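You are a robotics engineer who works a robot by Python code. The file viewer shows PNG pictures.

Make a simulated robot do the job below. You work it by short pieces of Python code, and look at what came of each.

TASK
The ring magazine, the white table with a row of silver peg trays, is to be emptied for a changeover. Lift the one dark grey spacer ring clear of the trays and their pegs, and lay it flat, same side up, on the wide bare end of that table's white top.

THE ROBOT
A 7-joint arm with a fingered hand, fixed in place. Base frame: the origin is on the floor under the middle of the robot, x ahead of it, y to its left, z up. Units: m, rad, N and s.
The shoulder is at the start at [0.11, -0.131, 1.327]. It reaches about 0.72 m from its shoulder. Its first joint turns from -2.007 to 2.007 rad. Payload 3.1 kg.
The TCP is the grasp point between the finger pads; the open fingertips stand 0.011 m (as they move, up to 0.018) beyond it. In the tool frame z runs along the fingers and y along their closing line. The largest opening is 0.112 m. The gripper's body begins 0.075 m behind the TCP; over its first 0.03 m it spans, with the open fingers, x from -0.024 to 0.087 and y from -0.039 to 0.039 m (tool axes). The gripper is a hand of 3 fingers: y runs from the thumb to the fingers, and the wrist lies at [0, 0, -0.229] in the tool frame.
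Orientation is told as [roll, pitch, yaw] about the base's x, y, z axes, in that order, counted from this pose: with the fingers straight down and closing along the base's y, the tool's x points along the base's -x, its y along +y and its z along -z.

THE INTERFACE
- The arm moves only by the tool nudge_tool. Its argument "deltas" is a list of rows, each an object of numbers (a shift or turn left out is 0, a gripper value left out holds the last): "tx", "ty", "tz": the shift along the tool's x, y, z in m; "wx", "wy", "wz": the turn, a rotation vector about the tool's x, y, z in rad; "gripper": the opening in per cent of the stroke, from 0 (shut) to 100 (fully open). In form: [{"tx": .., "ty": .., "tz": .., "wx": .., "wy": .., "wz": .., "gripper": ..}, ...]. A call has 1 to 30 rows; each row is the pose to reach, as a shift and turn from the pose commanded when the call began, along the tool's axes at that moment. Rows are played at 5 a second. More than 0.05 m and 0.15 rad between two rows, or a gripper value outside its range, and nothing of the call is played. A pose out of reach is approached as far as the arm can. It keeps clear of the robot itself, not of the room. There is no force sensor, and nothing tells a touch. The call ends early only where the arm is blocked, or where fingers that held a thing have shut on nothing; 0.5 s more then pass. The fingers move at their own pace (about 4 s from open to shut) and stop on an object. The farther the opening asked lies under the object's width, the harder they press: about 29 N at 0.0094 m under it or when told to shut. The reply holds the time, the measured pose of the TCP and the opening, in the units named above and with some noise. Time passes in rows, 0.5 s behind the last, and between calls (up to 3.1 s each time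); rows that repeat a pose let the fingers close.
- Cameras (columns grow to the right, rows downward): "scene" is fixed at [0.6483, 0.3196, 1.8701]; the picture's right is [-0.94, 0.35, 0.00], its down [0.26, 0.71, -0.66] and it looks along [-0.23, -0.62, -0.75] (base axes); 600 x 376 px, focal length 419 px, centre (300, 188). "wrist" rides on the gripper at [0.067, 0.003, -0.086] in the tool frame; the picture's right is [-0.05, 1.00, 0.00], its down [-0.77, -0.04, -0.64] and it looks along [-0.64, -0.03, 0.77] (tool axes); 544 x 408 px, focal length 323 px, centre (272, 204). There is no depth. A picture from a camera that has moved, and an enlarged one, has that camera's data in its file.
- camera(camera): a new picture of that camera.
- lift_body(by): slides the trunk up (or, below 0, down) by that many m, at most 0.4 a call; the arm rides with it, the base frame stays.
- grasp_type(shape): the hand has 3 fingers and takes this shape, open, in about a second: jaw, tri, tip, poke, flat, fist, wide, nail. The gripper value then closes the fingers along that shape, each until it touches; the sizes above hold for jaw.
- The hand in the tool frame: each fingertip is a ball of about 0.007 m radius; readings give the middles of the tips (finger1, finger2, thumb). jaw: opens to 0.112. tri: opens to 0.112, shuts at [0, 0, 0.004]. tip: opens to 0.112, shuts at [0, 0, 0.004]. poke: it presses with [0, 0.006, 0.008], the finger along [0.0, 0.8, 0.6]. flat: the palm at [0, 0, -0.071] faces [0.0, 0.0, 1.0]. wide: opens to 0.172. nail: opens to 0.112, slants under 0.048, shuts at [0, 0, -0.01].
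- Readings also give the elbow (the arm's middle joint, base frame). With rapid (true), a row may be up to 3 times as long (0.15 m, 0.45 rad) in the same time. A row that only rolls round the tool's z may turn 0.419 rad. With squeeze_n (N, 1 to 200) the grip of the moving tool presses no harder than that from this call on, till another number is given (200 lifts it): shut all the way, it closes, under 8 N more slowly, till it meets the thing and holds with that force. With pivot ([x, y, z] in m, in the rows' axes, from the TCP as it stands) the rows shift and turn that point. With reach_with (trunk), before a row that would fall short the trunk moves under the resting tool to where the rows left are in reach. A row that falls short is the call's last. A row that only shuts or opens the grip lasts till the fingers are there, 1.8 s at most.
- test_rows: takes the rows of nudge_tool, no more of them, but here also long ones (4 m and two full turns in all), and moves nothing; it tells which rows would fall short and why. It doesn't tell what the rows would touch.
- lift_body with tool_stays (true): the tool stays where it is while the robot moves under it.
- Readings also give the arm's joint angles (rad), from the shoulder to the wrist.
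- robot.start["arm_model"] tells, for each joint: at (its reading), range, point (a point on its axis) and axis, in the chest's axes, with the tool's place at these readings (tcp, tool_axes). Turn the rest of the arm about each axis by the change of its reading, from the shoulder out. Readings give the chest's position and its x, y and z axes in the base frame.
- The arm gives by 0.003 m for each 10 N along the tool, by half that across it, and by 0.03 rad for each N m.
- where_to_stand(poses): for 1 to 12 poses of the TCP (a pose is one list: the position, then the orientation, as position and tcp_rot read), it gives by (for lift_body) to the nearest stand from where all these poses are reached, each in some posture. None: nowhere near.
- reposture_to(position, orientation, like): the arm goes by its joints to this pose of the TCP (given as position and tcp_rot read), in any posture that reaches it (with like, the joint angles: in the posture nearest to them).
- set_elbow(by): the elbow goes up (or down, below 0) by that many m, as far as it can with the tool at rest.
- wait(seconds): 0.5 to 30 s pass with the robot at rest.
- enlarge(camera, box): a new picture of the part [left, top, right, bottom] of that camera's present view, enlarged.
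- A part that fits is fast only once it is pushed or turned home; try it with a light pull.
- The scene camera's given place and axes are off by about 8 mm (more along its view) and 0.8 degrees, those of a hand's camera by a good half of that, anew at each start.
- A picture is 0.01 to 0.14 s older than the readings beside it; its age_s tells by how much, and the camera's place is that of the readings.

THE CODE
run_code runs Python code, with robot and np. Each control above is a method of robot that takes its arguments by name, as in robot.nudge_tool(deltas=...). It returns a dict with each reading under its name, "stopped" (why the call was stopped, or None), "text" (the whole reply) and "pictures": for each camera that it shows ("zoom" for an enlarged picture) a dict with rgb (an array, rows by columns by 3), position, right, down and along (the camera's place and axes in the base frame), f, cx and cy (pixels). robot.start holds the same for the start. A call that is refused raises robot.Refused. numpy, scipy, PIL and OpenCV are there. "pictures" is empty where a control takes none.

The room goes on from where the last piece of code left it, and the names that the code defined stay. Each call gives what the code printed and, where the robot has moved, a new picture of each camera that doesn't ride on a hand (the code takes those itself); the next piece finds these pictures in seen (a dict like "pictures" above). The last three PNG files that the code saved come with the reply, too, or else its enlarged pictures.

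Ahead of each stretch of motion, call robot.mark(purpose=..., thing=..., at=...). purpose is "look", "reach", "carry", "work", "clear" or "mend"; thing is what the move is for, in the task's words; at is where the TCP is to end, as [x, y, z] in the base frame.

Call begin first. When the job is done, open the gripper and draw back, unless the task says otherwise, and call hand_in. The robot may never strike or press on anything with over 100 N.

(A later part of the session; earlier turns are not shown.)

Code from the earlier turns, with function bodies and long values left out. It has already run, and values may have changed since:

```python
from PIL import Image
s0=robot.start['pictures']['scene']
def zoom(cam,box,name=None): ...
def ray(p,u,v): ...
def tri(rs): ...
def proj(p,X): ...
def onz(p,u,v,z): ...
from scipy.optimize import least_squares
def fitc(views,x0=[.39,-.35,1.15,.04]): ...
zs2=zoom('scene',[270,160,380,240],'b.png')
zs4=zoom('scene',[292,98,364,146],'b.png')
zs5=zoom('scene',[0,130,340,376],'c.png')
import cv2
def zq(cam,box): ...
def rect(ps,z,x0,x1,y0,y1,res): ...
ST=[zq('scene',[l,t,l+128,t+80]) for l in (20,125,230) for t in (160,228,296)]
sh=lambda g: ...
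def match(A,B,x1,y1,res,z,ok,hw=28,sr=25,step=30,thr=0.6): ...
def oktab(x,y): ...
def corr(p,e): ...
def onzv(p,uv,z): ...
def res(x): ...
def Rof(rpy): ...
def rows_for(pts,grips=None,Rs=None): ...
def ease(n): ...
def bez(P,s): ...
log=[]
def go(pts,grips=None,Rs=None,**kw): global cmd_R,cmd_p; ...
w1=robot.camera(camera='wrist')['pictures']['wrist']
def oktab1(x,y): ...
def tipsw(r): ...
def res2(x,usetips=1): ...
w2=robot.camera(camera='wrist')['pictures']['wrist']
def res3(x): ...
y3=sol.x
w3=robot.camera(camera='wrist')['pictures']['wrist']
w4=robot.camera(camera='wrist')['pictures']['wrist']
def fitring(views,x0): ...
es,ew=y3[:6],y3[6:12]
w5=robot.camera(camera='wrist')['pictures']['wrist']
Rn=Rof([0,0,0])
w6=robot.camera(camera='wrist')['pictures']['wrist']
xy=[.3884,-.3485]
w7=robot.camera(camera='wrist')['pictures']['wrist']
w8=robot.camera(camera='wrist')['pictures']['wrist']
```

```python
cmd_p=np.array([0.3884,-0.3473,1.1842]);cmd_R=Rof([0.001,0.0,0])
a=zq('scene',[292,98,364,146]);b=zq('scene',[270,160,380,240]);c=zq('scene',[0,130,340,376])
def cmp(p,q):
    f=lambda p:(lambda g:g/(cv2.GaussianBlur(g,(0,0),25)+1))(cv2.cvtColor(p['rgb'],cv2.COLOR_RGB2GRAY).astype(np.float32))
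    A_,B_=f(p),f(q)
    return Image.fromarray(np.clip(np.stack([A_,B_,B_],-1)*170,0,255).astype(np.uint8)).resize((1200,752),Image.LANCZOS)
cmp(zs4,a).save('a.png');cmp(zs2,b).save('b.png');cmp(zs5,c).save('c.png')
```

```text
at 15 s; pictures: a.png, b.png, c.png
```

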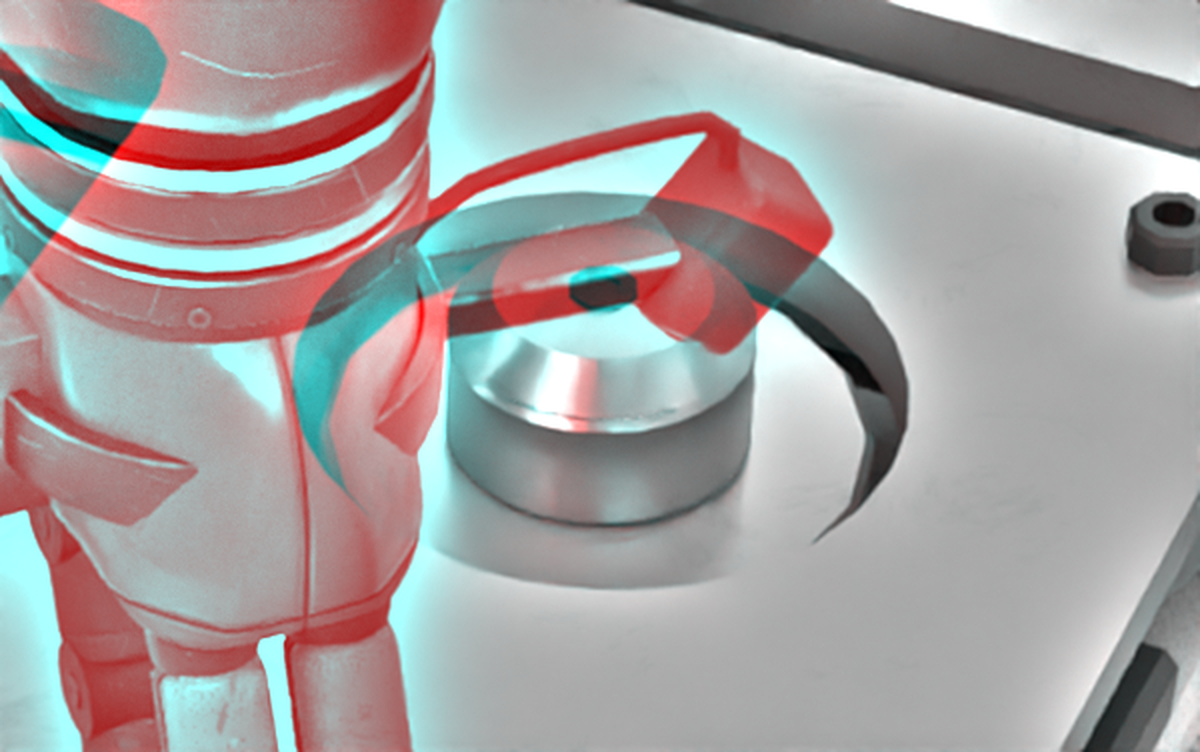

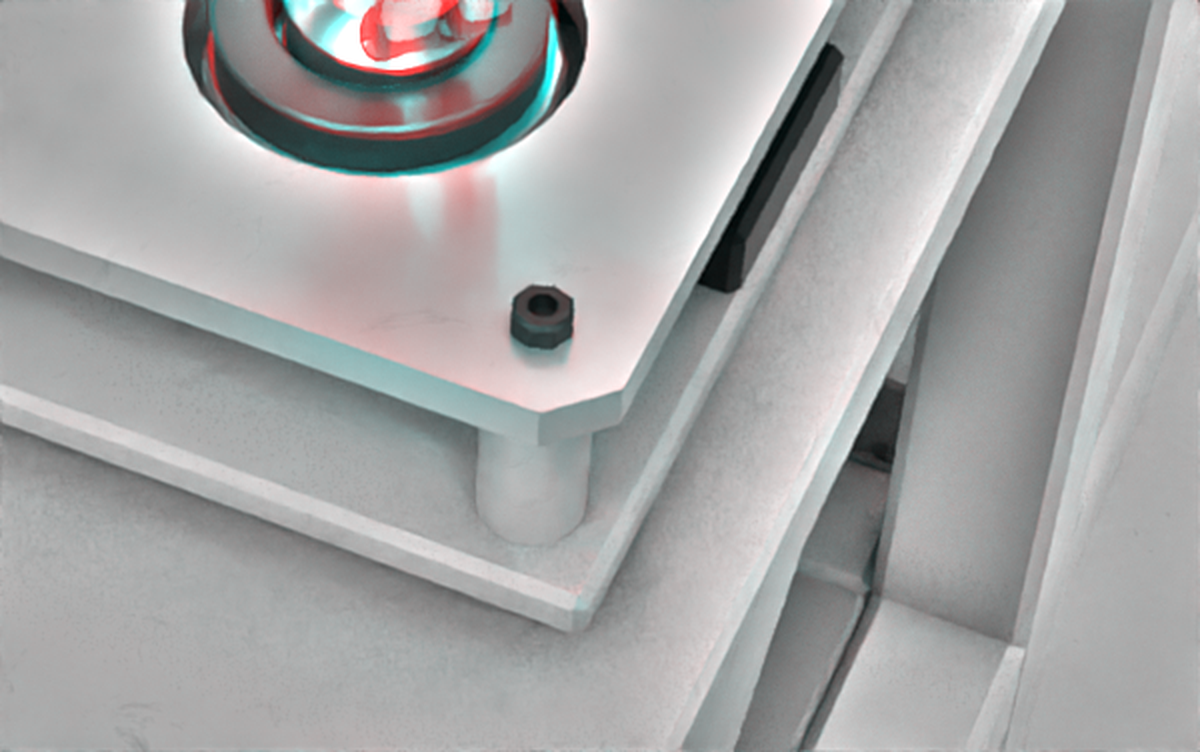

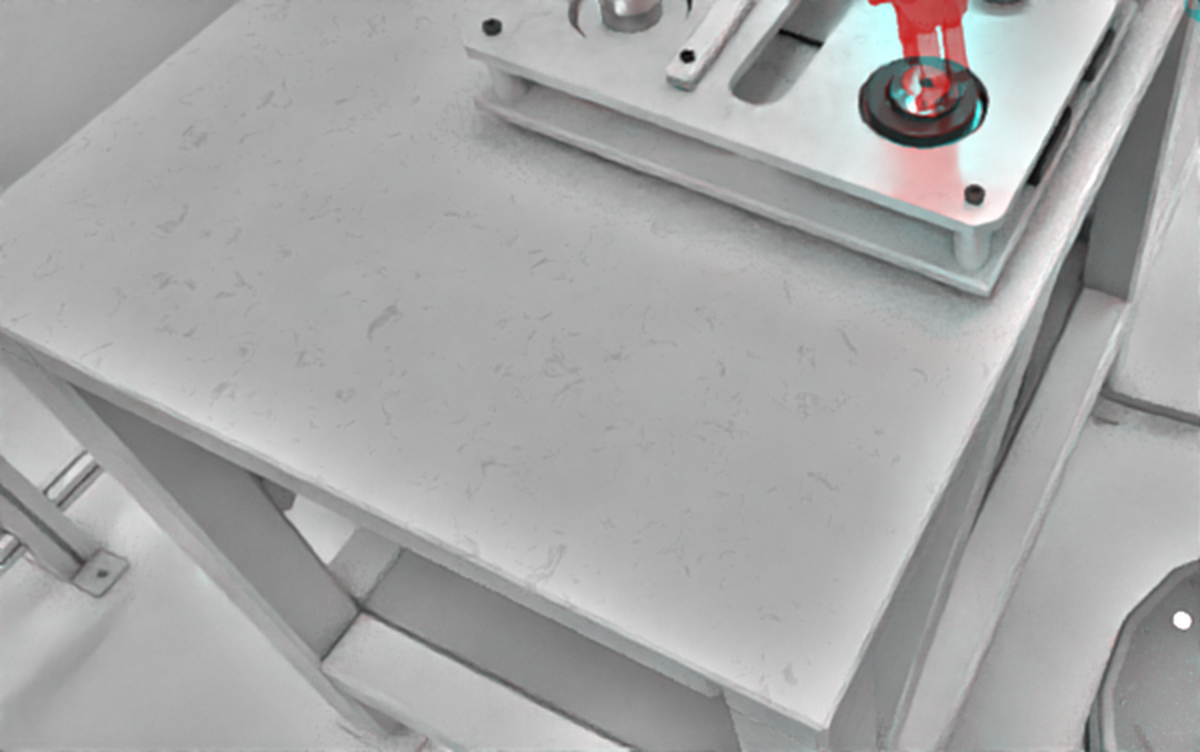

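```python
def toolcam(p,r):
    q=corr(p,ew);R=Rof(r['tcp_rot']);o=dict(q)
    o['position']=R.T@(q['position']-np.array(r['position']))
    for k in('right','down','along'):o[k]=R.T@q[k]
    return o
tcs=[toolcam(p,l[1]) for p,l in zip([w1,w2,w3,w4,w5,w6,w7,w8],log)]
tc=dict(tcs[0])
for k in('position','right','down','along'): tc[k]=np.mean([t[k] for t in tcs],0)
print(np.array([t['position'] for t in tcs]))
def onx(u,v,x):
    o,d=ray(tc,u/2,v/2);return o+d*(x-o[0])/d[0]
D={1:((160,385),(1025,293)),2:((235,378),(977,294)),3:((280,381),(943,292)),4:((258,385),(950,294)),6:((210,385),(982,297)),7:((273,381),(917,290))}
for i,(t,f) in D.items():
    ft=np.array(log[i][1]['fingertips']);a=onx(*t,.0095);b=onx(*f,.019)
    print(log[i][1]['grip_width'],'thumb',a,ft[2],np.degrees(np.arctan2(ft[2,1]-a[1],ft[2,2]-a[2])).round(),'finger',b,ft[0],np.degrees(np.arctan2(b[1]-ft[0,1],ft[0,2]-b[2])).round())
w9=robot.camera(camera='wrist')['pictures']['wrist'];print(w9['position'])
Image.fromarray(w9['rgb']).resize((1088,816),Image.LANCZOS).save('a.png')
zs15=zoom('scene',[266,133,338,183],'b.png')
```

```text
[[ 0.0592 -0.0023 -0.0865]
 [ 0.0603 -0.0021 -0.0854]
 [ 0.061  -0.002  -0.0862]
 [ 0.0603 -0.0016 -0.0856]
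 [ 0.0608 -0.0015 -0.0847]
 [ 0.0626 -0.001  -0.0846]
 [ 0.0607 -0.0034 -0.0862]
 [ 0.0612 -0.0012 -0.0847]]
0.0997 thumb [ 0.0095 -0.058  -0.0136] [ 0.0002 -0.0567  0.0027] 4.0 finger [ 0.019   0.0551 -0.0148] [0.0092 0.0557 0.0059] -2.0
0.0846 thumb [ 0.0095 -0.0477 -0.0126] [-0.0004 -0.0456  0.0049] 7.0 finger [ 0.019   0.0494 -0.0146] [0.0098 0.0477 0.0055] 5.0
0.0675 thumb [ 0.0095 -0.041  -0.0138] [-0.0006 -0.0395  0.0042] 5.0 finger [ 0.019   0.0457 -0.0137] [0.0105 0.0396 0.0058] 17.0
0.0661 thumb [ 0.0095 -0.0438 -0.0145] [-0.0004 -0.0406  0.0026] 11.0 finger [ 0.019   0.0463 -0.0143] [0.0094 0.0401 0.0036] 19.0
0.08 thumb [ 0.0095 -0.0507 -0.014 ] [ 0.0001 -0.0499  0.0042] 3.0 finger [ 0.019   0.0496 -0.0153] [0.0106 0.046  0.0045] 10.0
0.0621 thumb [ 0.0095 -0.042  -0.0137] [ 0.0005 -0.0395  0.0044] 8.0 finger [ 0.019   0.0428 -0.0129] [0.0098 0.035  0.0057] 23.0
[ 0.3199 -0.3434  1.2711]
{'position': array([0.6483, 0.3196, 1.8701]), 'right': array([-0.9371,  0.3489,  0.    ]), 'down': array([ 0.2628,  0.7059, -0.6577]), 'along': array([-0.2295, -0.6164, -0.7532]), 'f': 3152.4, 'cx': 285.0, 'cy': 413.6, 'age_s': 0.096} (376, 600, 3)
at 15 s; pictures: a.png, b.png
```

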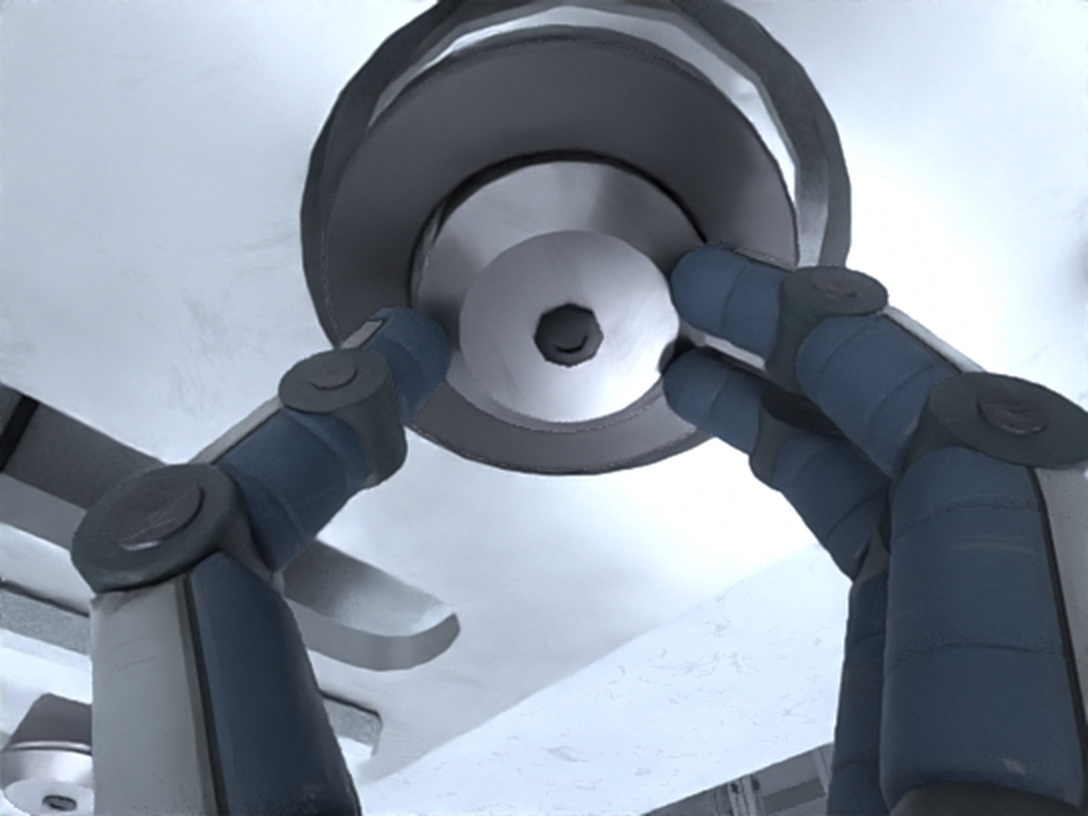

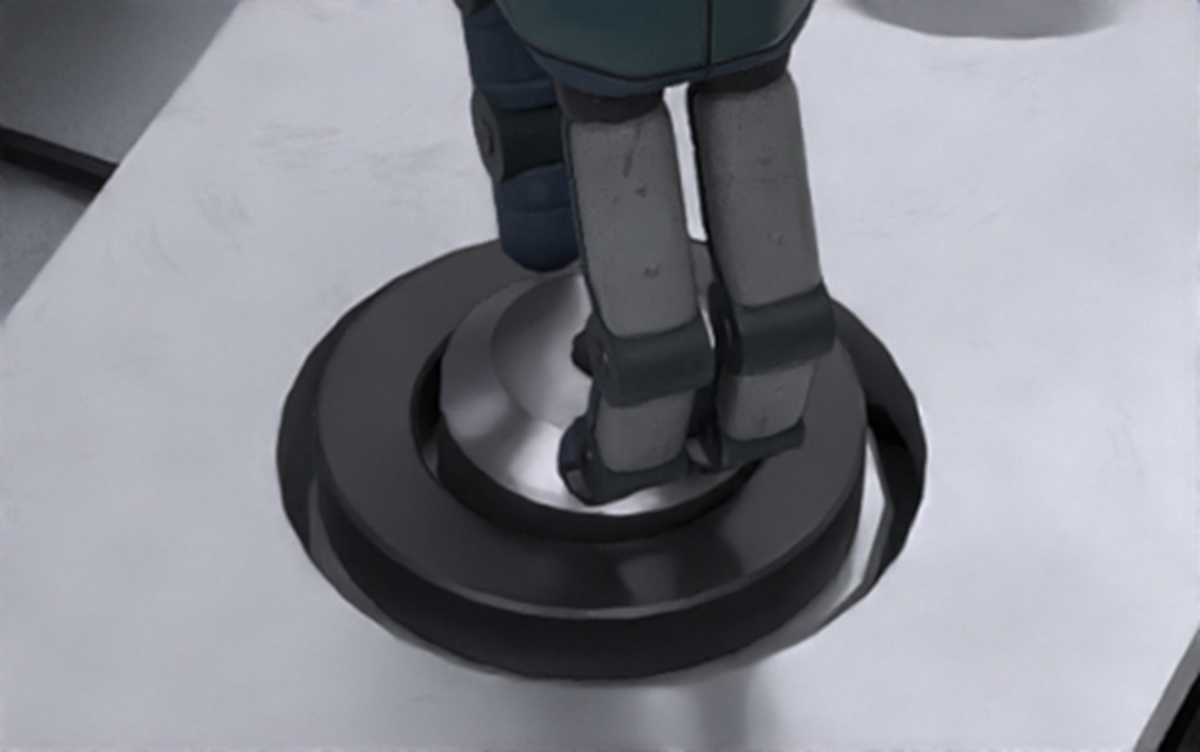

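```python
robot.mark(purpose='mend',thing='dark grey spacer ring',at=[.3886,-.348,1.174])
xy=[.3886,-.3478]
r=go([cmd_p,xy+[1.178],xy+[1.174],xy+[1.173],xy+[1.173]],grips=[71,71,71,71,0],Rs=[cmd_R]+[Rn]*4,squeeze_n=20)
w10=robot.camera(camera='wrist')['pictures']['wrist'];print(w10['position'])
Image.fromarray(w10['rgb']).resize((1088,816),Image.LANCZOS).save('a.png')
zs16=zoom('scene',[266,133,338,183],'b.png');zoom('scene',[294,163,324,183],'c.png');
```

```text
time: 18.5
position: [0.3879, -0.3482, 1.1743]
tcp_rot: [0.005, 0.001, -0.001]
grip_width: 0.064
shape: jaw
fingertips: [[0.01, 0.0389, 0.004], [-0.0094, 0.0383, 0.0039], [0.0006, -0.04, 0.0034]]
joint angles: [1.457, -0.869, 0.667, 1.538, 0.005, 0.939, -2.162]
elbow: [0.2171, -0.2384, 1.5114]
joints allow a turn about the tool's z of: [5.411, -0.873]
trunk travel left (down, up): [-0.924, 0.066]
chest position: [0.0011, -0.0008, 1.3461]
chest axes: [[1.0, 0.0, -0.0003], [0.0, 1.0, 0.0011], [0.0003, -0.0011, 1.0]]
stopped None cmd [ 0.3886 -0.3478  1.173 ]
[ 0.3189 -0.3444  1.2611]
{'position': array([0.6483, 0.3196, 1.8701]), 'right': array([-0.9371,  0.3489,  0.    ]), 'down': array([ 0.2628,  0.7059, -0.6577]), 'along': array([-0.2295, -0.6164, -0.7532]), 'f': 3152.4, 'cx': 285.0, 'cy': 413.6, 'age_s': 0.091} (376, 600, 3)
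{'position': array([0.6483, 0.3196, 1.8701]), 'right': array([-0.9371,  0.3489,  0.    ]), 'down': array([ 0.2628,  0.7059, -0.6577]), 'along': array([-0.2295, -0.6164, -0.7532]), 'f': 6707.2, 'cx': 156.0, 'cy': 428.0, 'age_s': 0.091} (376, 600, 3)
at 18 s; pictures: scene, a.png, b.png, c.png
```

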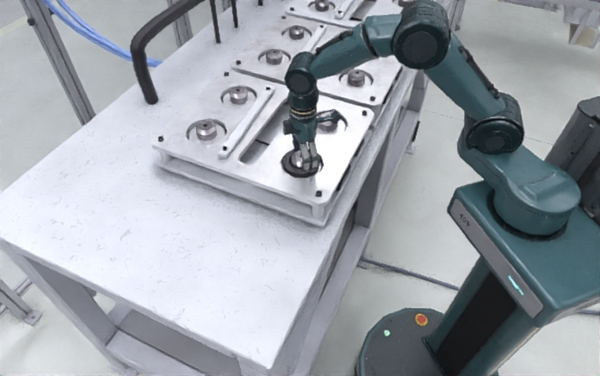

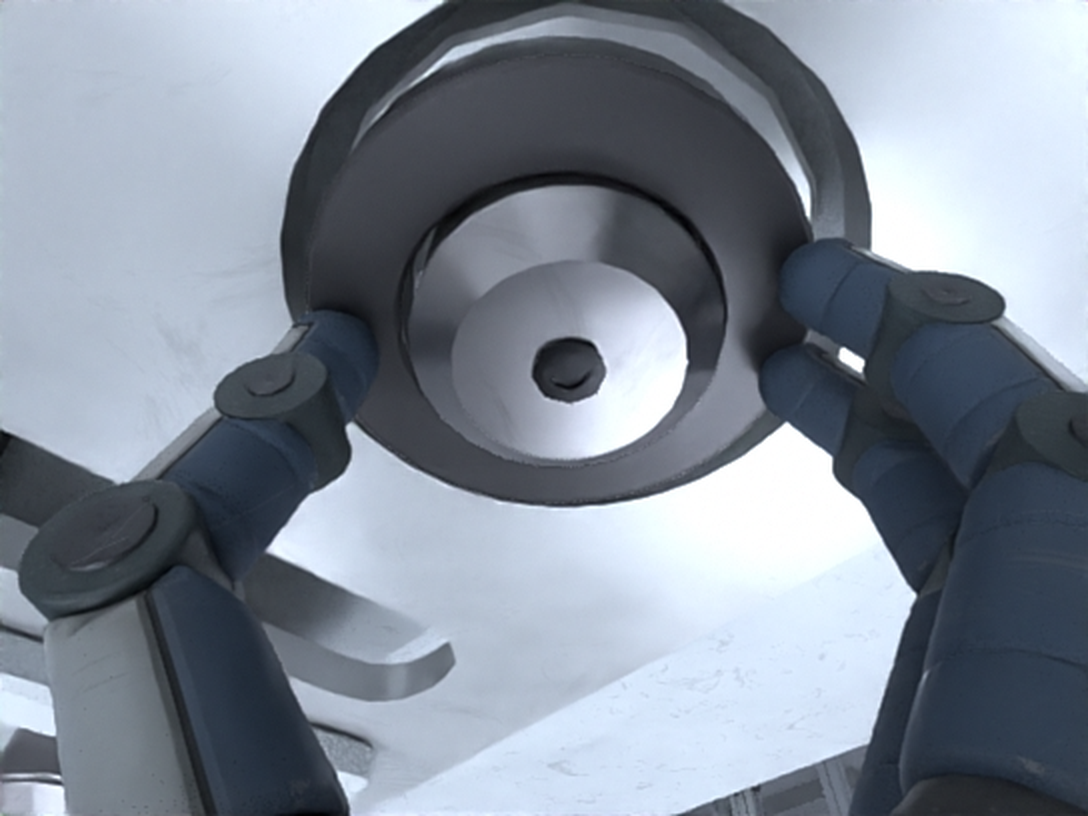

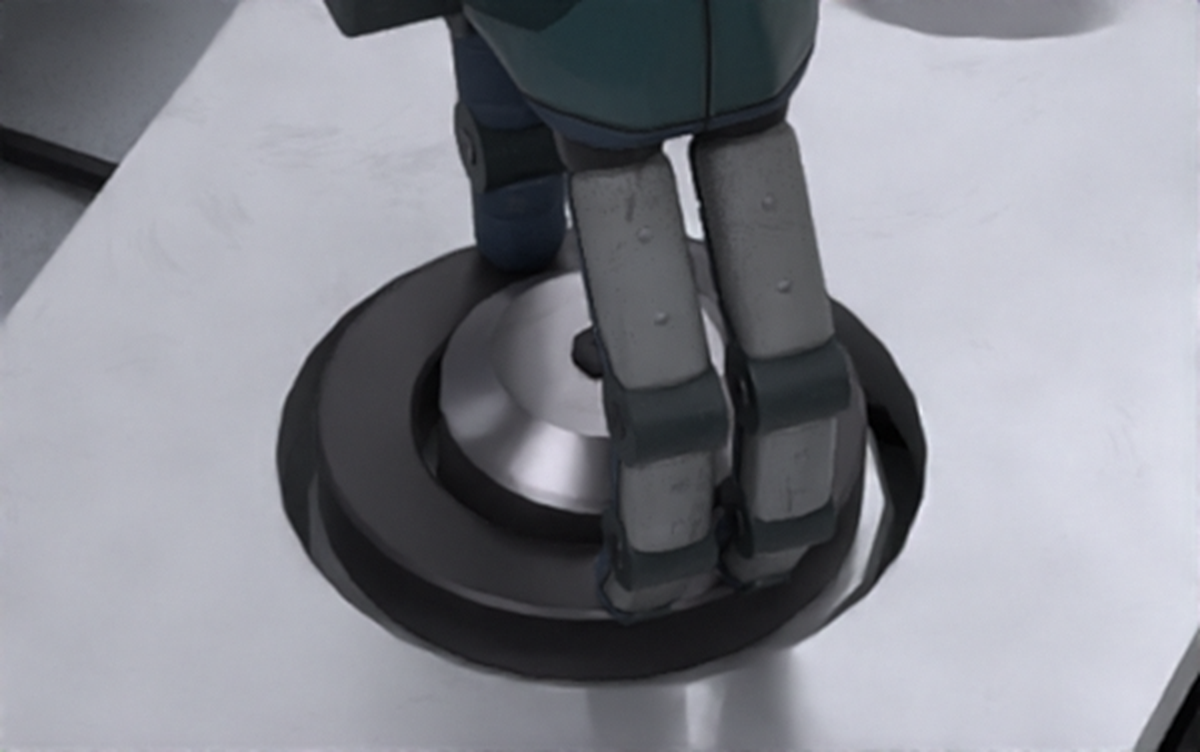

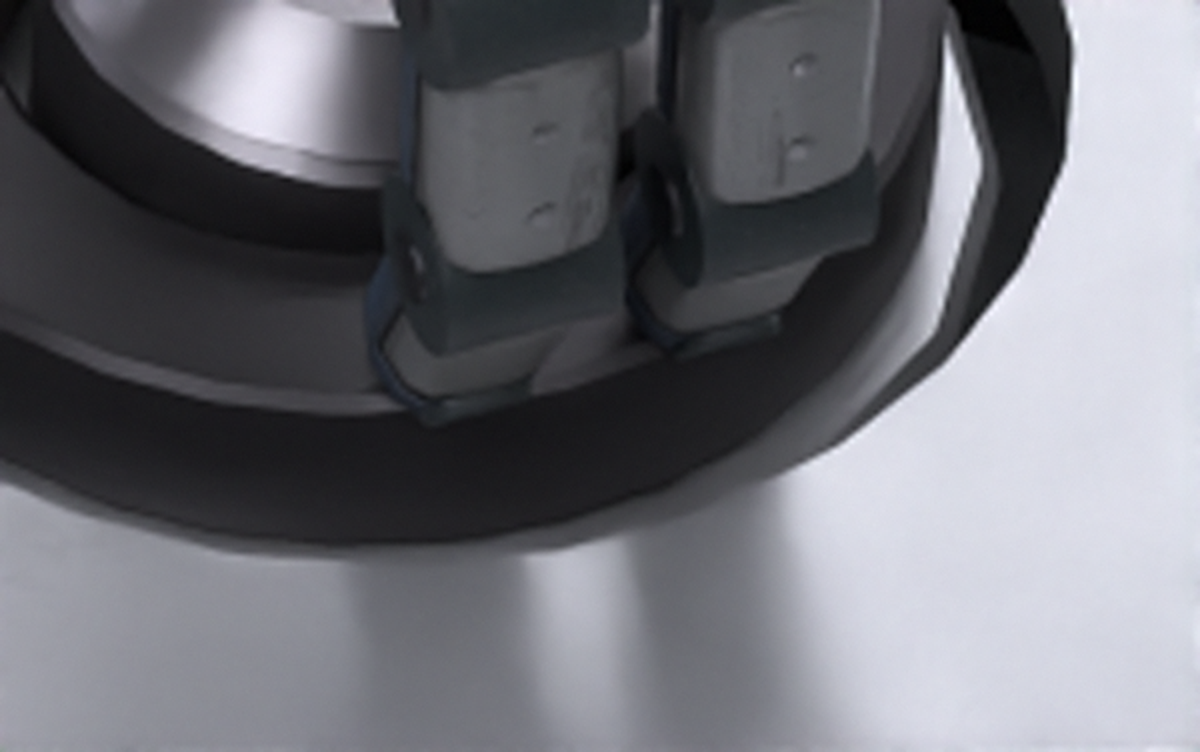

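```python
robot.mark(purpose='carry',thing='dark grey spacer ring',at=[.3886,-.3478,1.215])
r=go([xy+[z] for z in (1.1755,1.179,1.184,1.189)])
w11=robot.camera(camera='wrist')['pictures']['wrist'];print(w11['position'])
Image.fromarray(w11['rgb']).resize((1088,816),Image.LANCZOS).save('a.png')
zs17=zoom('scene',[266,133,338,183],'b.png');zoom('scene',[294,159,324,179],'c.png');
```

```text
time: 19.8
position: [0.3884, -0.3487, 1.1903]
tcp_rot: [0.002, 0.002, 0.0]
grip_width: 0.0644
shape: jaw
fingertips: [[0.0106, 0.0401, 0.0059], [-0.0106, 0.0401, 0.0056], [-0.0002, -0.0391, 0.0041]]
joint angles: [1.449, -0.859, 0.632, 1.527, 0.0, 0.984, -2.161]
elbow: [0.2123, -0.2277, 1.5178]
joints allow a turn about the tool's z of: [5.411, -0.873]
trunk travel left (down, up): [-0.924, 0.066]
chest position: [0.0019, -0.0019, 1.3461]
chest axes: [[1.0, 0.0, -0.0008], [0.0, 1.0, 0.0015], [0.0008, -0.0015, 1.0]]
stopped None cmd [ 0.3886 -0.3478  1.189 ]
[ 0.3206 -0.3461  1.277 ]
{'position': array([0.6483, 0.3196, 1.8701]), 'right': array([-0.9371,  0.3489,  0.    ]), 'down': array([ 0.2628,  0.7059, -0.6577]), 'along': array([-0.2295, -0.6164, -0.7532]), 'f': 3152.4, 'cx': 285.0, 'cy': 413.6, 'age_s': 0.094} (376, 600, 3)
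{'position': array([0.6483, 0.3196, 1.8701]), 'right': array([-0.9371,  0.3489,  0.    ]), 'down': array([ 0.2628,  0.7059, -0.6577]), 'along': array([-0.2295, -0.6164, -0.7532]), 'f': 6707.2, 'cx': 156.0, 'cy': 492.0, 'age_s': 0.094} (376, 600, 3)
at 20 s; pictures: scene, a.png, b.png, c.png
```

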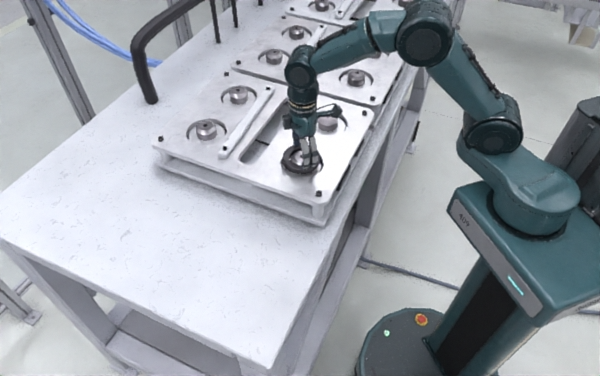

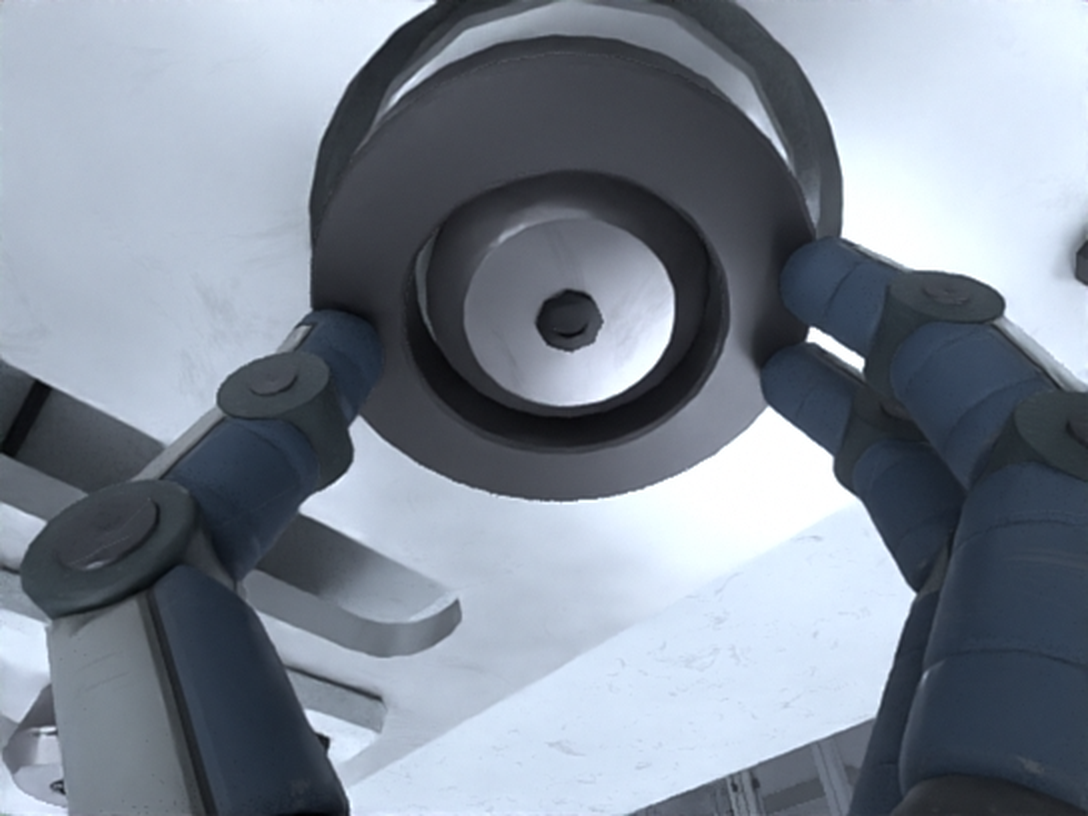

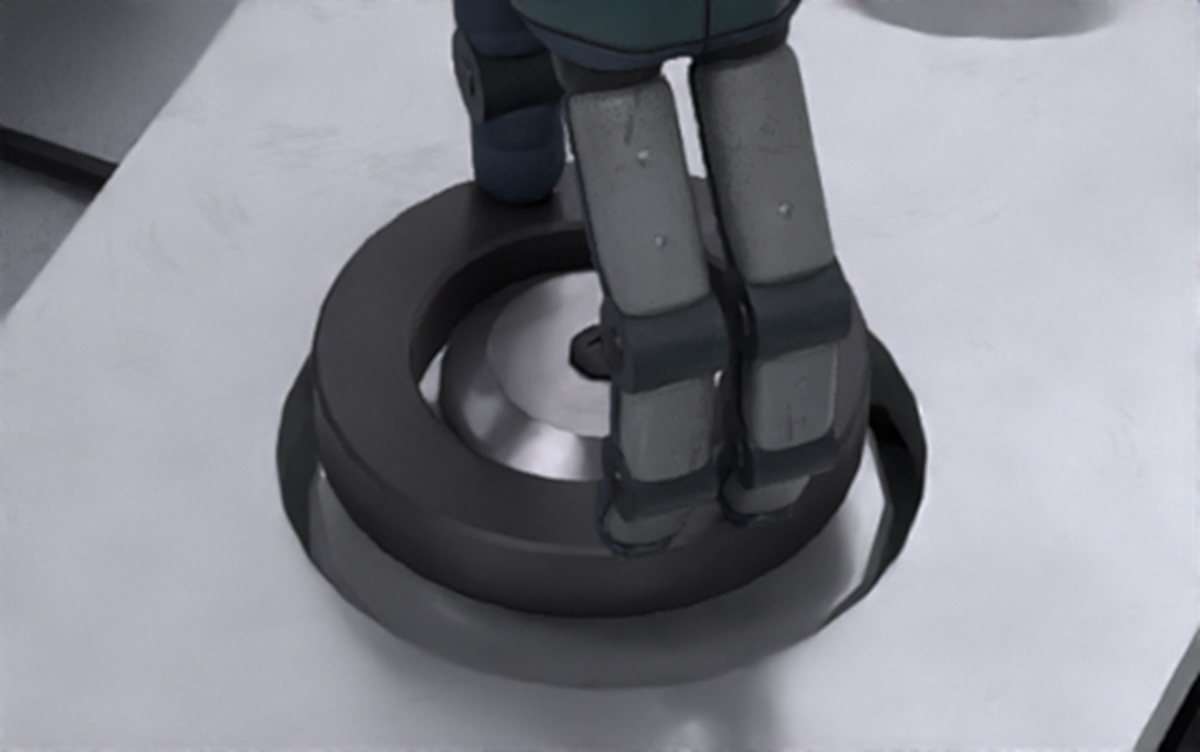

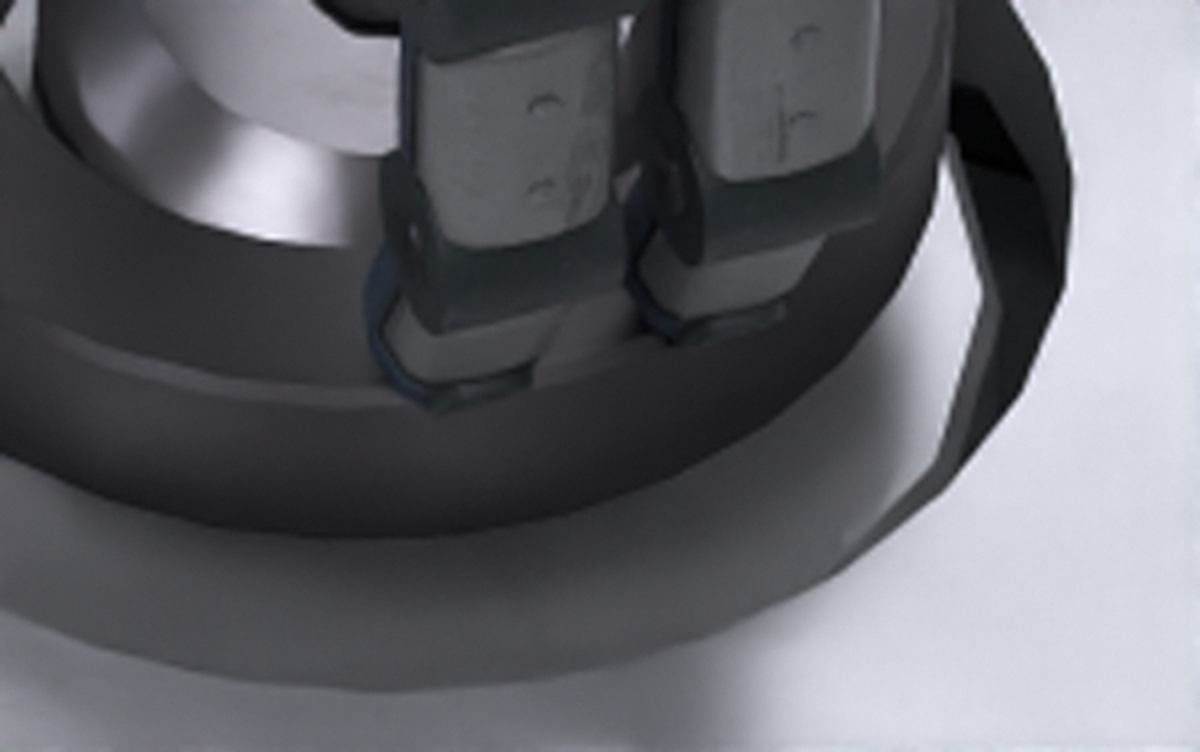

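```python
zA=zq('wrist',[140,0,440,270])
robot.mark(purpose='carry',thing='dark grey spacer ring',at=[.3886,-.3478,1.223])
r=go([xy+[z] for z in (1.193,1.201,1.211,1.219,1.223)])
w12=robot.camera(camera='wrist')['pictures']['wrist'];print(w12['position'])
Image.fromarray(w12['rgb']).resize((1088,816),Image.LANCZOS).save('a.png')
zs18=zoom('scene',[266,125,338,180],'b.png')
zB=zq('wrist',[140,0,440,270]);cmp(zA,zB).resize((1088,816)).save('c.png')
```

```text
time: 21.0
position: [0.3878, -0.3476, 1.2233]
tcp_rot: [0.002, 0.002, 0.0]
grip_width: 0.0644
shape: jaw
fingertips: [[0.0106, 0.0401, 0.0059], [-0.0106, 0.0401, 0.0056], [-0.0002, -0.0391, 0.0041]]
joint angles: [1.426, -0.833, 0.564, 1.485, 0.0, 1.091, -2.164]
elbow: [0.2063, -0.226, 1.5276]
joints allow a turn about the tool's z of: [5.411, -0.873]
trunk travel left (down, up): [-0.924, 0.066]
chest position: [0.002, -0.0019, 1.3461]
chest axes: [[1.0, 0.0, -0.0009], [0.0, 1.0, 0.0015], [0.0009, -0.0015, 1.0]]
stopped None cmd [ 0.3886 -0.3478  1.223 ]
[ 0.32   -0.345   1.3097]
{'position': array([0.6483, 0.3196, 1.8701]), 'right': array([-0.9371,  0.3489,  0.    ]), 'down': array([ 0.2628,  0.7059, -0.6577]), 'along': array([-0.2295, -0.6164, -0.7532]), 'f': 2865.8, 'cx': 286.3, 'cy': 430.7, 'age_s': 0.095} (376, 600, 3)
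at 21 s; pictures: scene, a.png, b.png, c.png
```

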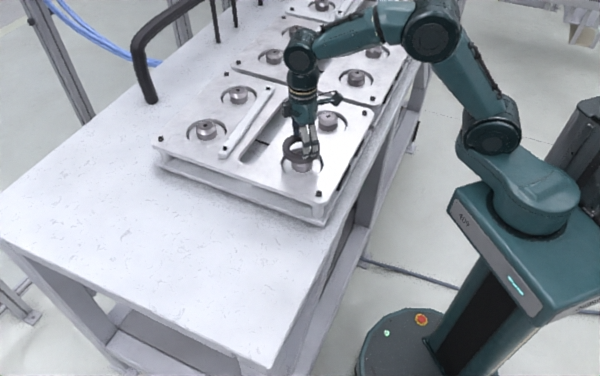

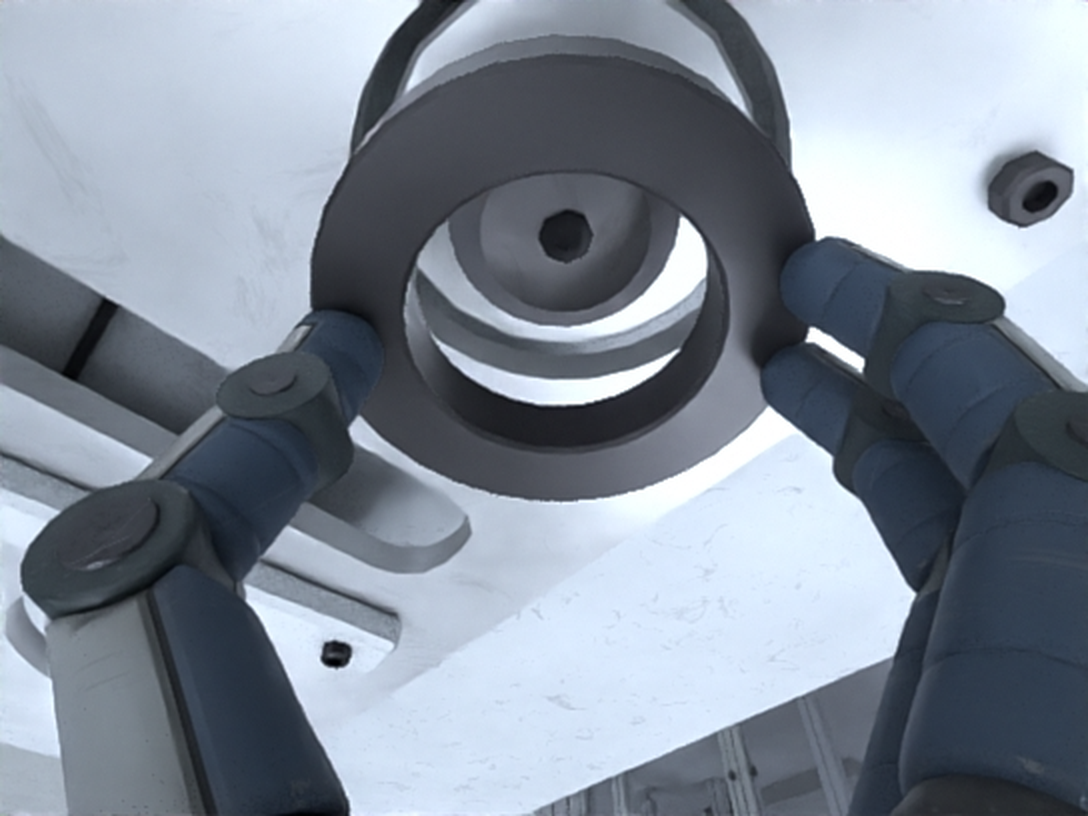

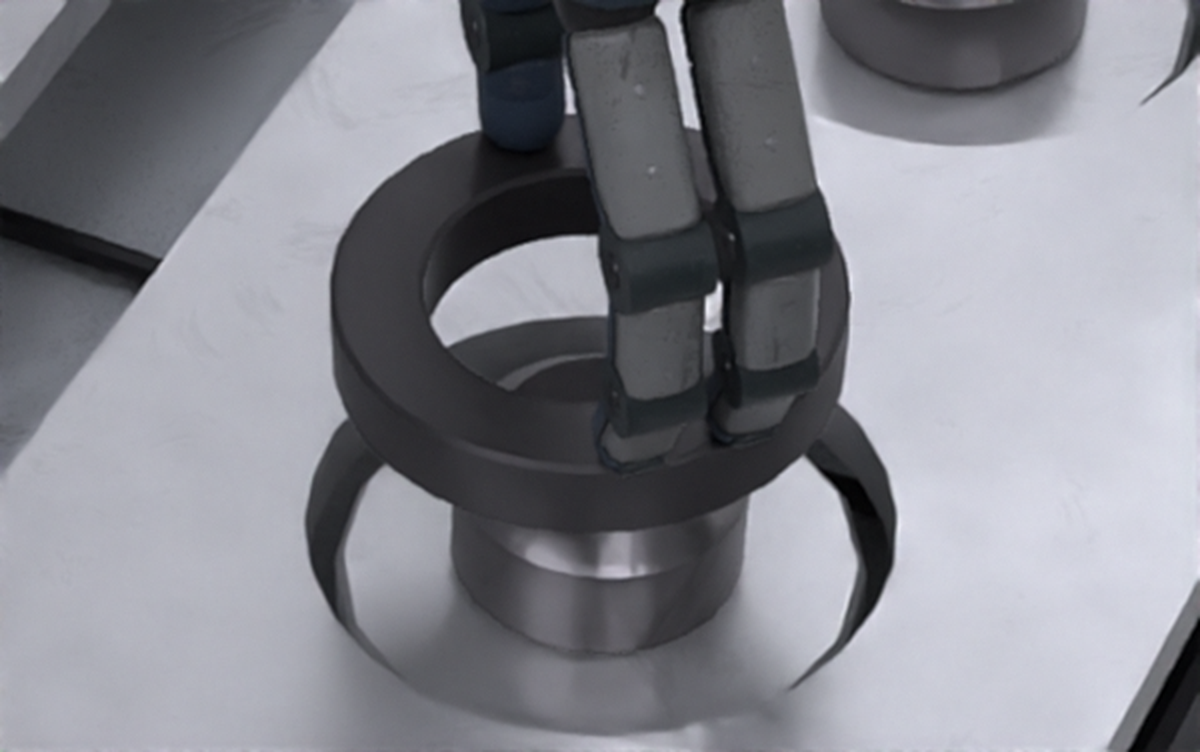

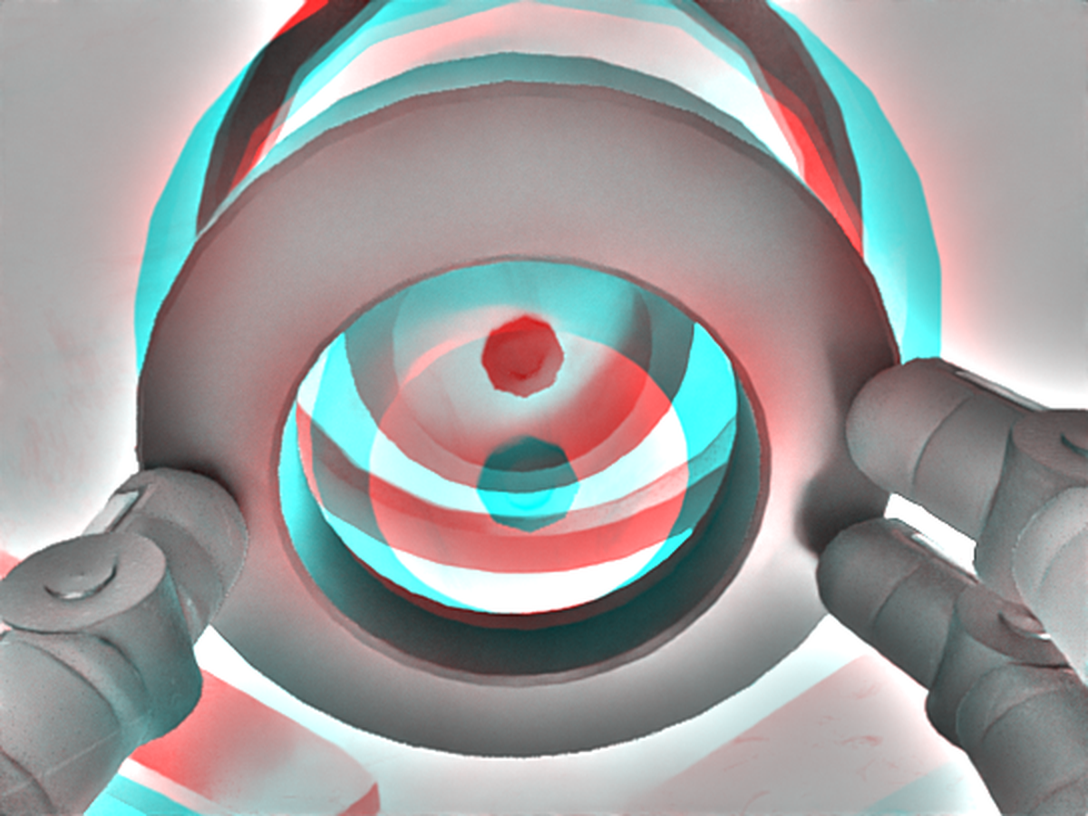

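```python
zt=y3[12];cs=lambda p:corr(p,es)
C=onz(cs(zs5),826/2,728/2,zt);E=onz(cs(zs5),0,326/2,zt)
t1=onz(cs(zs2),270,206.5,1.157);t2=onz(cs(zs2),0,112,1.157)
u=(E-C)/np.linalg.norm(E-C);n=np.array([-u[1],u[0],0])
tgt=np.array([.570,-.160,1.096])
print('corner',C,'u',u,'from side edge',(tgt-C)@u,'from end',(C-tgt)@n,'from tray',(tgt-t1)@n,(tgt-t2)@n)
N=20;t=np.arange(1,N+1)/N;e=t*t*(3-2*t)
pts=[bez([cmd_p,[.50,-.232,1.225],[.570,-.160,1.235],tgt],s) for s in e]
for p in pts: print(p,round((p-t1)@n-0.044,3),round(p[2]-0.027-1.157,3))
tr=robot.test_rows(deltas=rows_for(pts+[tgt-[0,0,.015]]))['text'];print(tr)
assert 'every row' in tr and all((p-t1)@n-0.044>0.03 or p[2]-0.027-1.157>0.02 for p in pts)
robot.mark(purpose='carry',thing='dark grey spacer ring',at=[.570,-.160,1.086])
r=go(pts)
w13=robot.camera(camera='wrist')['pictures']['wrist'];print(w13['position'])
Image.fromarray(w13['rgb']).resize((1088,816),Image.LANCZOS).save('a.png')
uv=proj(cs(s0),[.57,-.16,1.07]);boxp=[int(uv[0]-40),int(uv[1]-30),int(uv[0]+40),int(uv[1]+28)]
zs19=zoom('scene',boxp,'b.png')
```

```text
corner [0.5997 0.0469 1.0592] u [ 0.7053 -0.7089  0.    ] from side edge 0.12576768504579958 from end 0.16696376545689057 from tray 0.16078342573036994 0.16006694633582638
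[ 0.391  -0.3453  1.223 ] -0.141 0.039
[ 0.3979 -0.3382  1.2232] -0.131 0.039
[ 0.4084 -0.3272  1.2234] -0.116 0.039
[ 0.422  -0.3131  1.2237] -0.096 0.04
[ 0.4377 -0.2968  1.2239] -0.074 0.04
[ 0.4547 -0.2792  1.2238] -0.049 0.04
[ 0.4723 -0.261   1.2231] -0.024 0.039
[ 0.4896 -0.243   1.2212] 0.001 0.037
[ 0.5061 -0.226   1.2178] 0.025 0.034
[ 0.5211 -0.2105  1.2124] 0.047 0.028
[ 0.5342 -0.1969  1.2046] 0.065 0.021
[ 0.5452 -0.1855  1.1942] 0.081 0.01
[ 0.554  -0.1765  1.1815] 0.094 -0.002
[ 0.5605 -0.1698  1.1668] 0.103 -0.017
[ 0.565  -0.1652  1.1508] 0.11 -0.033
[ 0.5678 -0.1623  1.1347] 0.114 -0.049
[ 0.5692 -0.1608  1.1197] 0.116 -0.064
[ 0.5698 -0.1602  1.1073] 0.117 -0.077
[ 0.57  -0.16   1.099] 0.117 -0.085
[ 0.57  -0.16   1.096] 0.117 -0.088
every row is in reach
fingertips at the last pose, as now bent (base frame): [[0.56, -0.12, 1.076], [0.58, -0.12, 1.076], [0.57, -0.199, 1.077]]
time: 25.9
position: [0.5704, -0.1597, 1.096]
tcp_rot: [0.002, 0.002, 0.0]
grip_width: 0.0644
shape: jaw
fingertips: [[0.0106, 0.0401, 0.0059], [-0.0106, 0.0401, 0.0056], [-0.0002, -0.0391, 0.0041]]
joint angles: [0.904, -0.785, 1.049, 1.157, 0.0, 0.935, -1.689]
elbow: [0.3666, -0.1379, 1.4323]
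joints allow a turn about the tool's z of: [4.887, -1.222]
trunk travel left (down, up): [-0.924, 0.066]
chest position: [0.002, 0.0001, 1.3459]
chest axes: [[1.0, 0.0, -0.0023], [0.0, 1.0, 0.0005], [0.0023, -0.0005, 1.0]]
stopped None cmd [ 0.57  -0.16   1.096]
[ 0.5017 -0.1566  1.1837]
{'position': array([0.6483, 0.3196, 1.8701]), 'right': array([-0.9371,  0.3489,  0.    ]), 'down': array([ 0.2628,  0.7059, -0.6577]), 'along': array([-0.2295, -0.6164, -0.7532]), 'f': 2717.6, 'cx': 604.7, 'cy': -330.6, 'age_s': 0.076} (376, 600, 3)
at 26 s; pictures: scene, a.png, b.png
```

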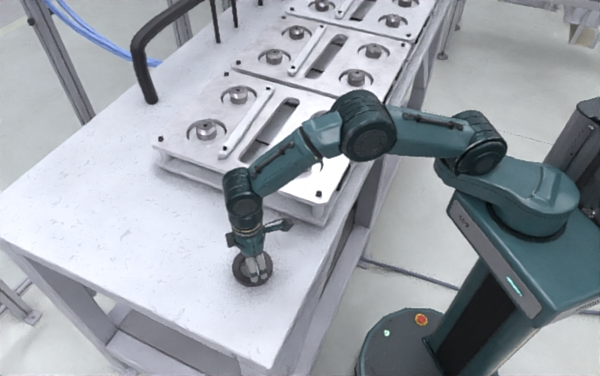

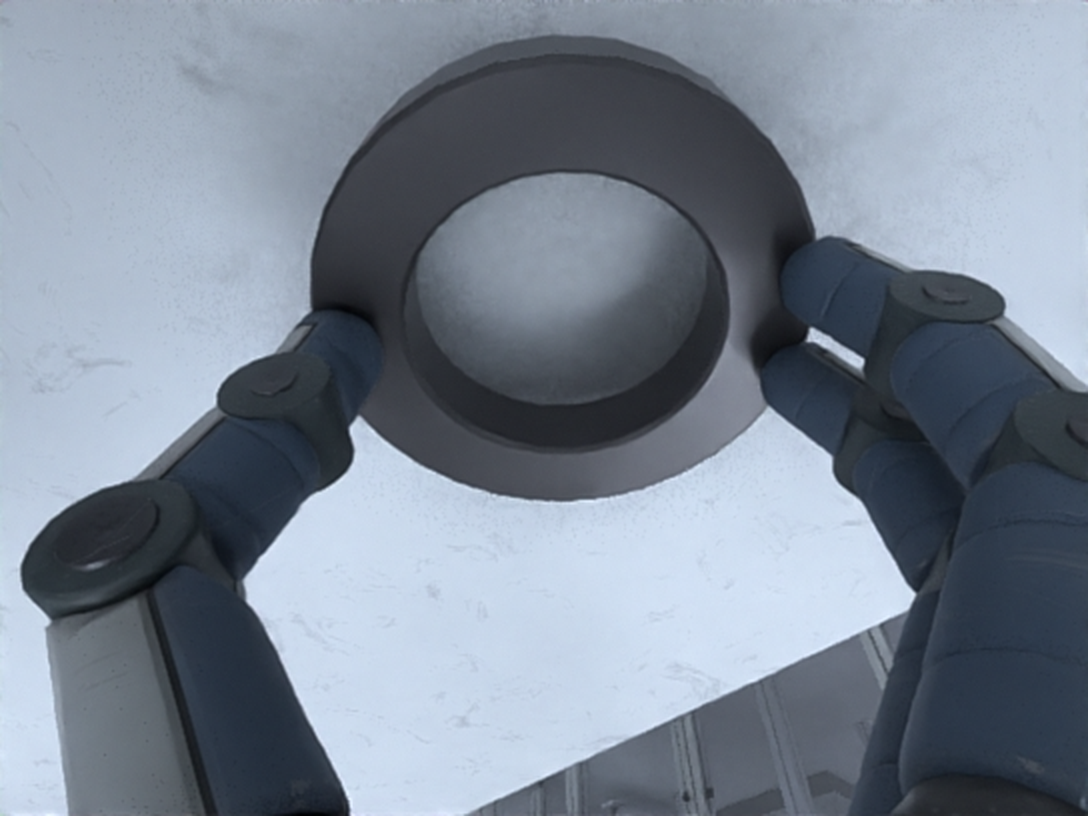

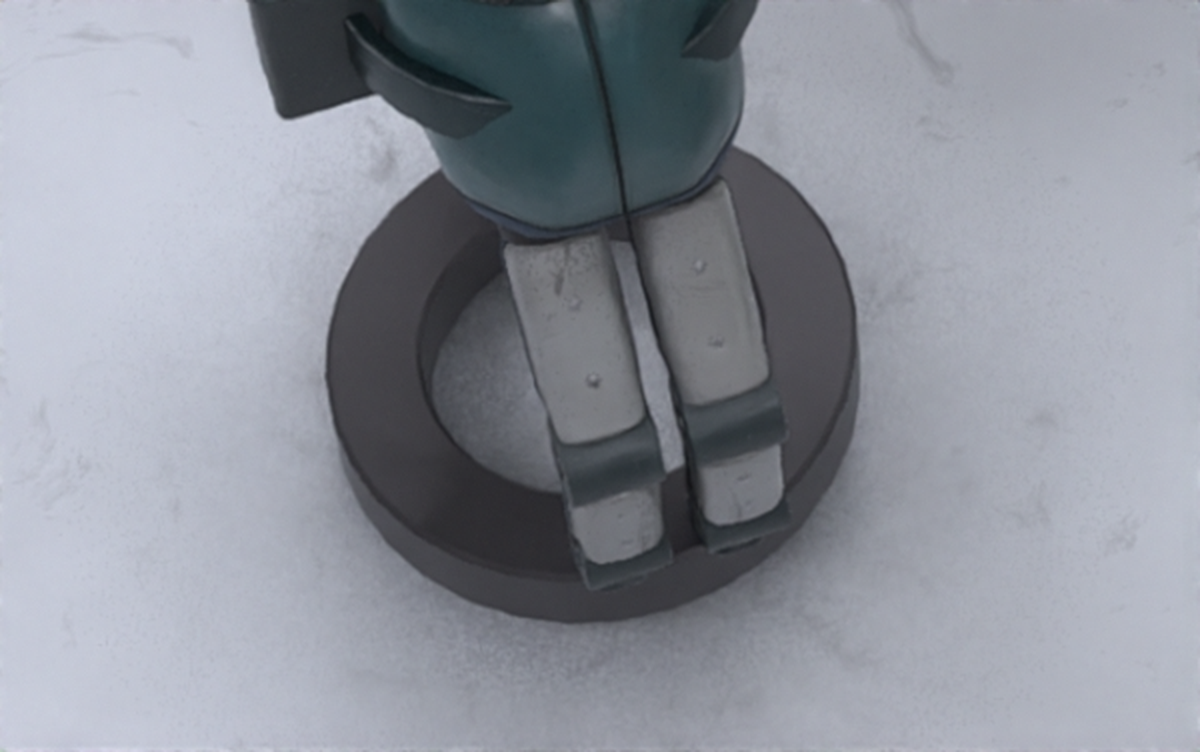

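```python
WT2=[corr(zq('wrist',[l,t,l+160,t+120]),ew) for l in (170,290) for t in (250,)]
A2=rect([cs(p) for p in ST],zt,0.55,0.95,-0.4,0.0,0.0007);B2=rect(WT2,zt,0.55,0.95,-0.4,0.0,0.0007)
cw=corr(w13,ew)
def ok2(x,y):
    u_,v_=proj(cw,[x,y,zt])*2
    return 420<u_<800 and v_>545 and (C-np.array([x,y,zt]))@n>0.03
M2=match(A2,B2,0.95,0.0,0.0007,zt,ok2,hw=22,step=15);print(len(M2))
uvw=proj(cw,M2[:,1])
s=least_squares(lambda e:np.r_[(proj(corr(cw,e),M2[:,0])-uvw).ravel()/.3,e[3:]/.002],np.zeros(6),loss='soft_l1',x_scale=.01)
c2=corr(cw,s.x);print(cw['position'],c2['position'],s.x[3:],np.std(s.fun))
top=[(311,275),(325,205),(352,155),(420,97),(490,64),(570,54),(650,66),(720,100),(790,168),(813,230),(765,412),(700,463),(630,492),(560,500),(480,488),(420,462),(365,420)]
bot=[(440,67),(490,46),(555,35),(620,41),(680,62)];botin=[(420,305),(445,355),(490,390),(555,406),(620,395),(670,362),(700,315)]
print(fitring([(c2,top,.0437,-.0011)],[.57,-.16,1.08,0,0]));print(fitring([(c2,bot,.0437,.0011),(c2,botin,.0277,.0011)],[.57,-.16,1.07,0,0]),zt)
```

```text
98
[ 0.5092 -0.162   1.182 ] [ 0.5105 -0.1619  1.1818] [ 0.0007 -0.0005 -0.0011] 0.42741306233458126
(array([ 0.5716, -0.1618,  1.0851,  0.0075, -0.0051]), np.float64(0.00014472103538146032))
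(array([ 0.5714, -0.1618,  1.07  ,  0.0007, -0.0133]), np.float64(4.502920868491087e-05)) 1.0591742436815776
at 26 s; pictures: 126_zoom.png, 127_zoom.png
```

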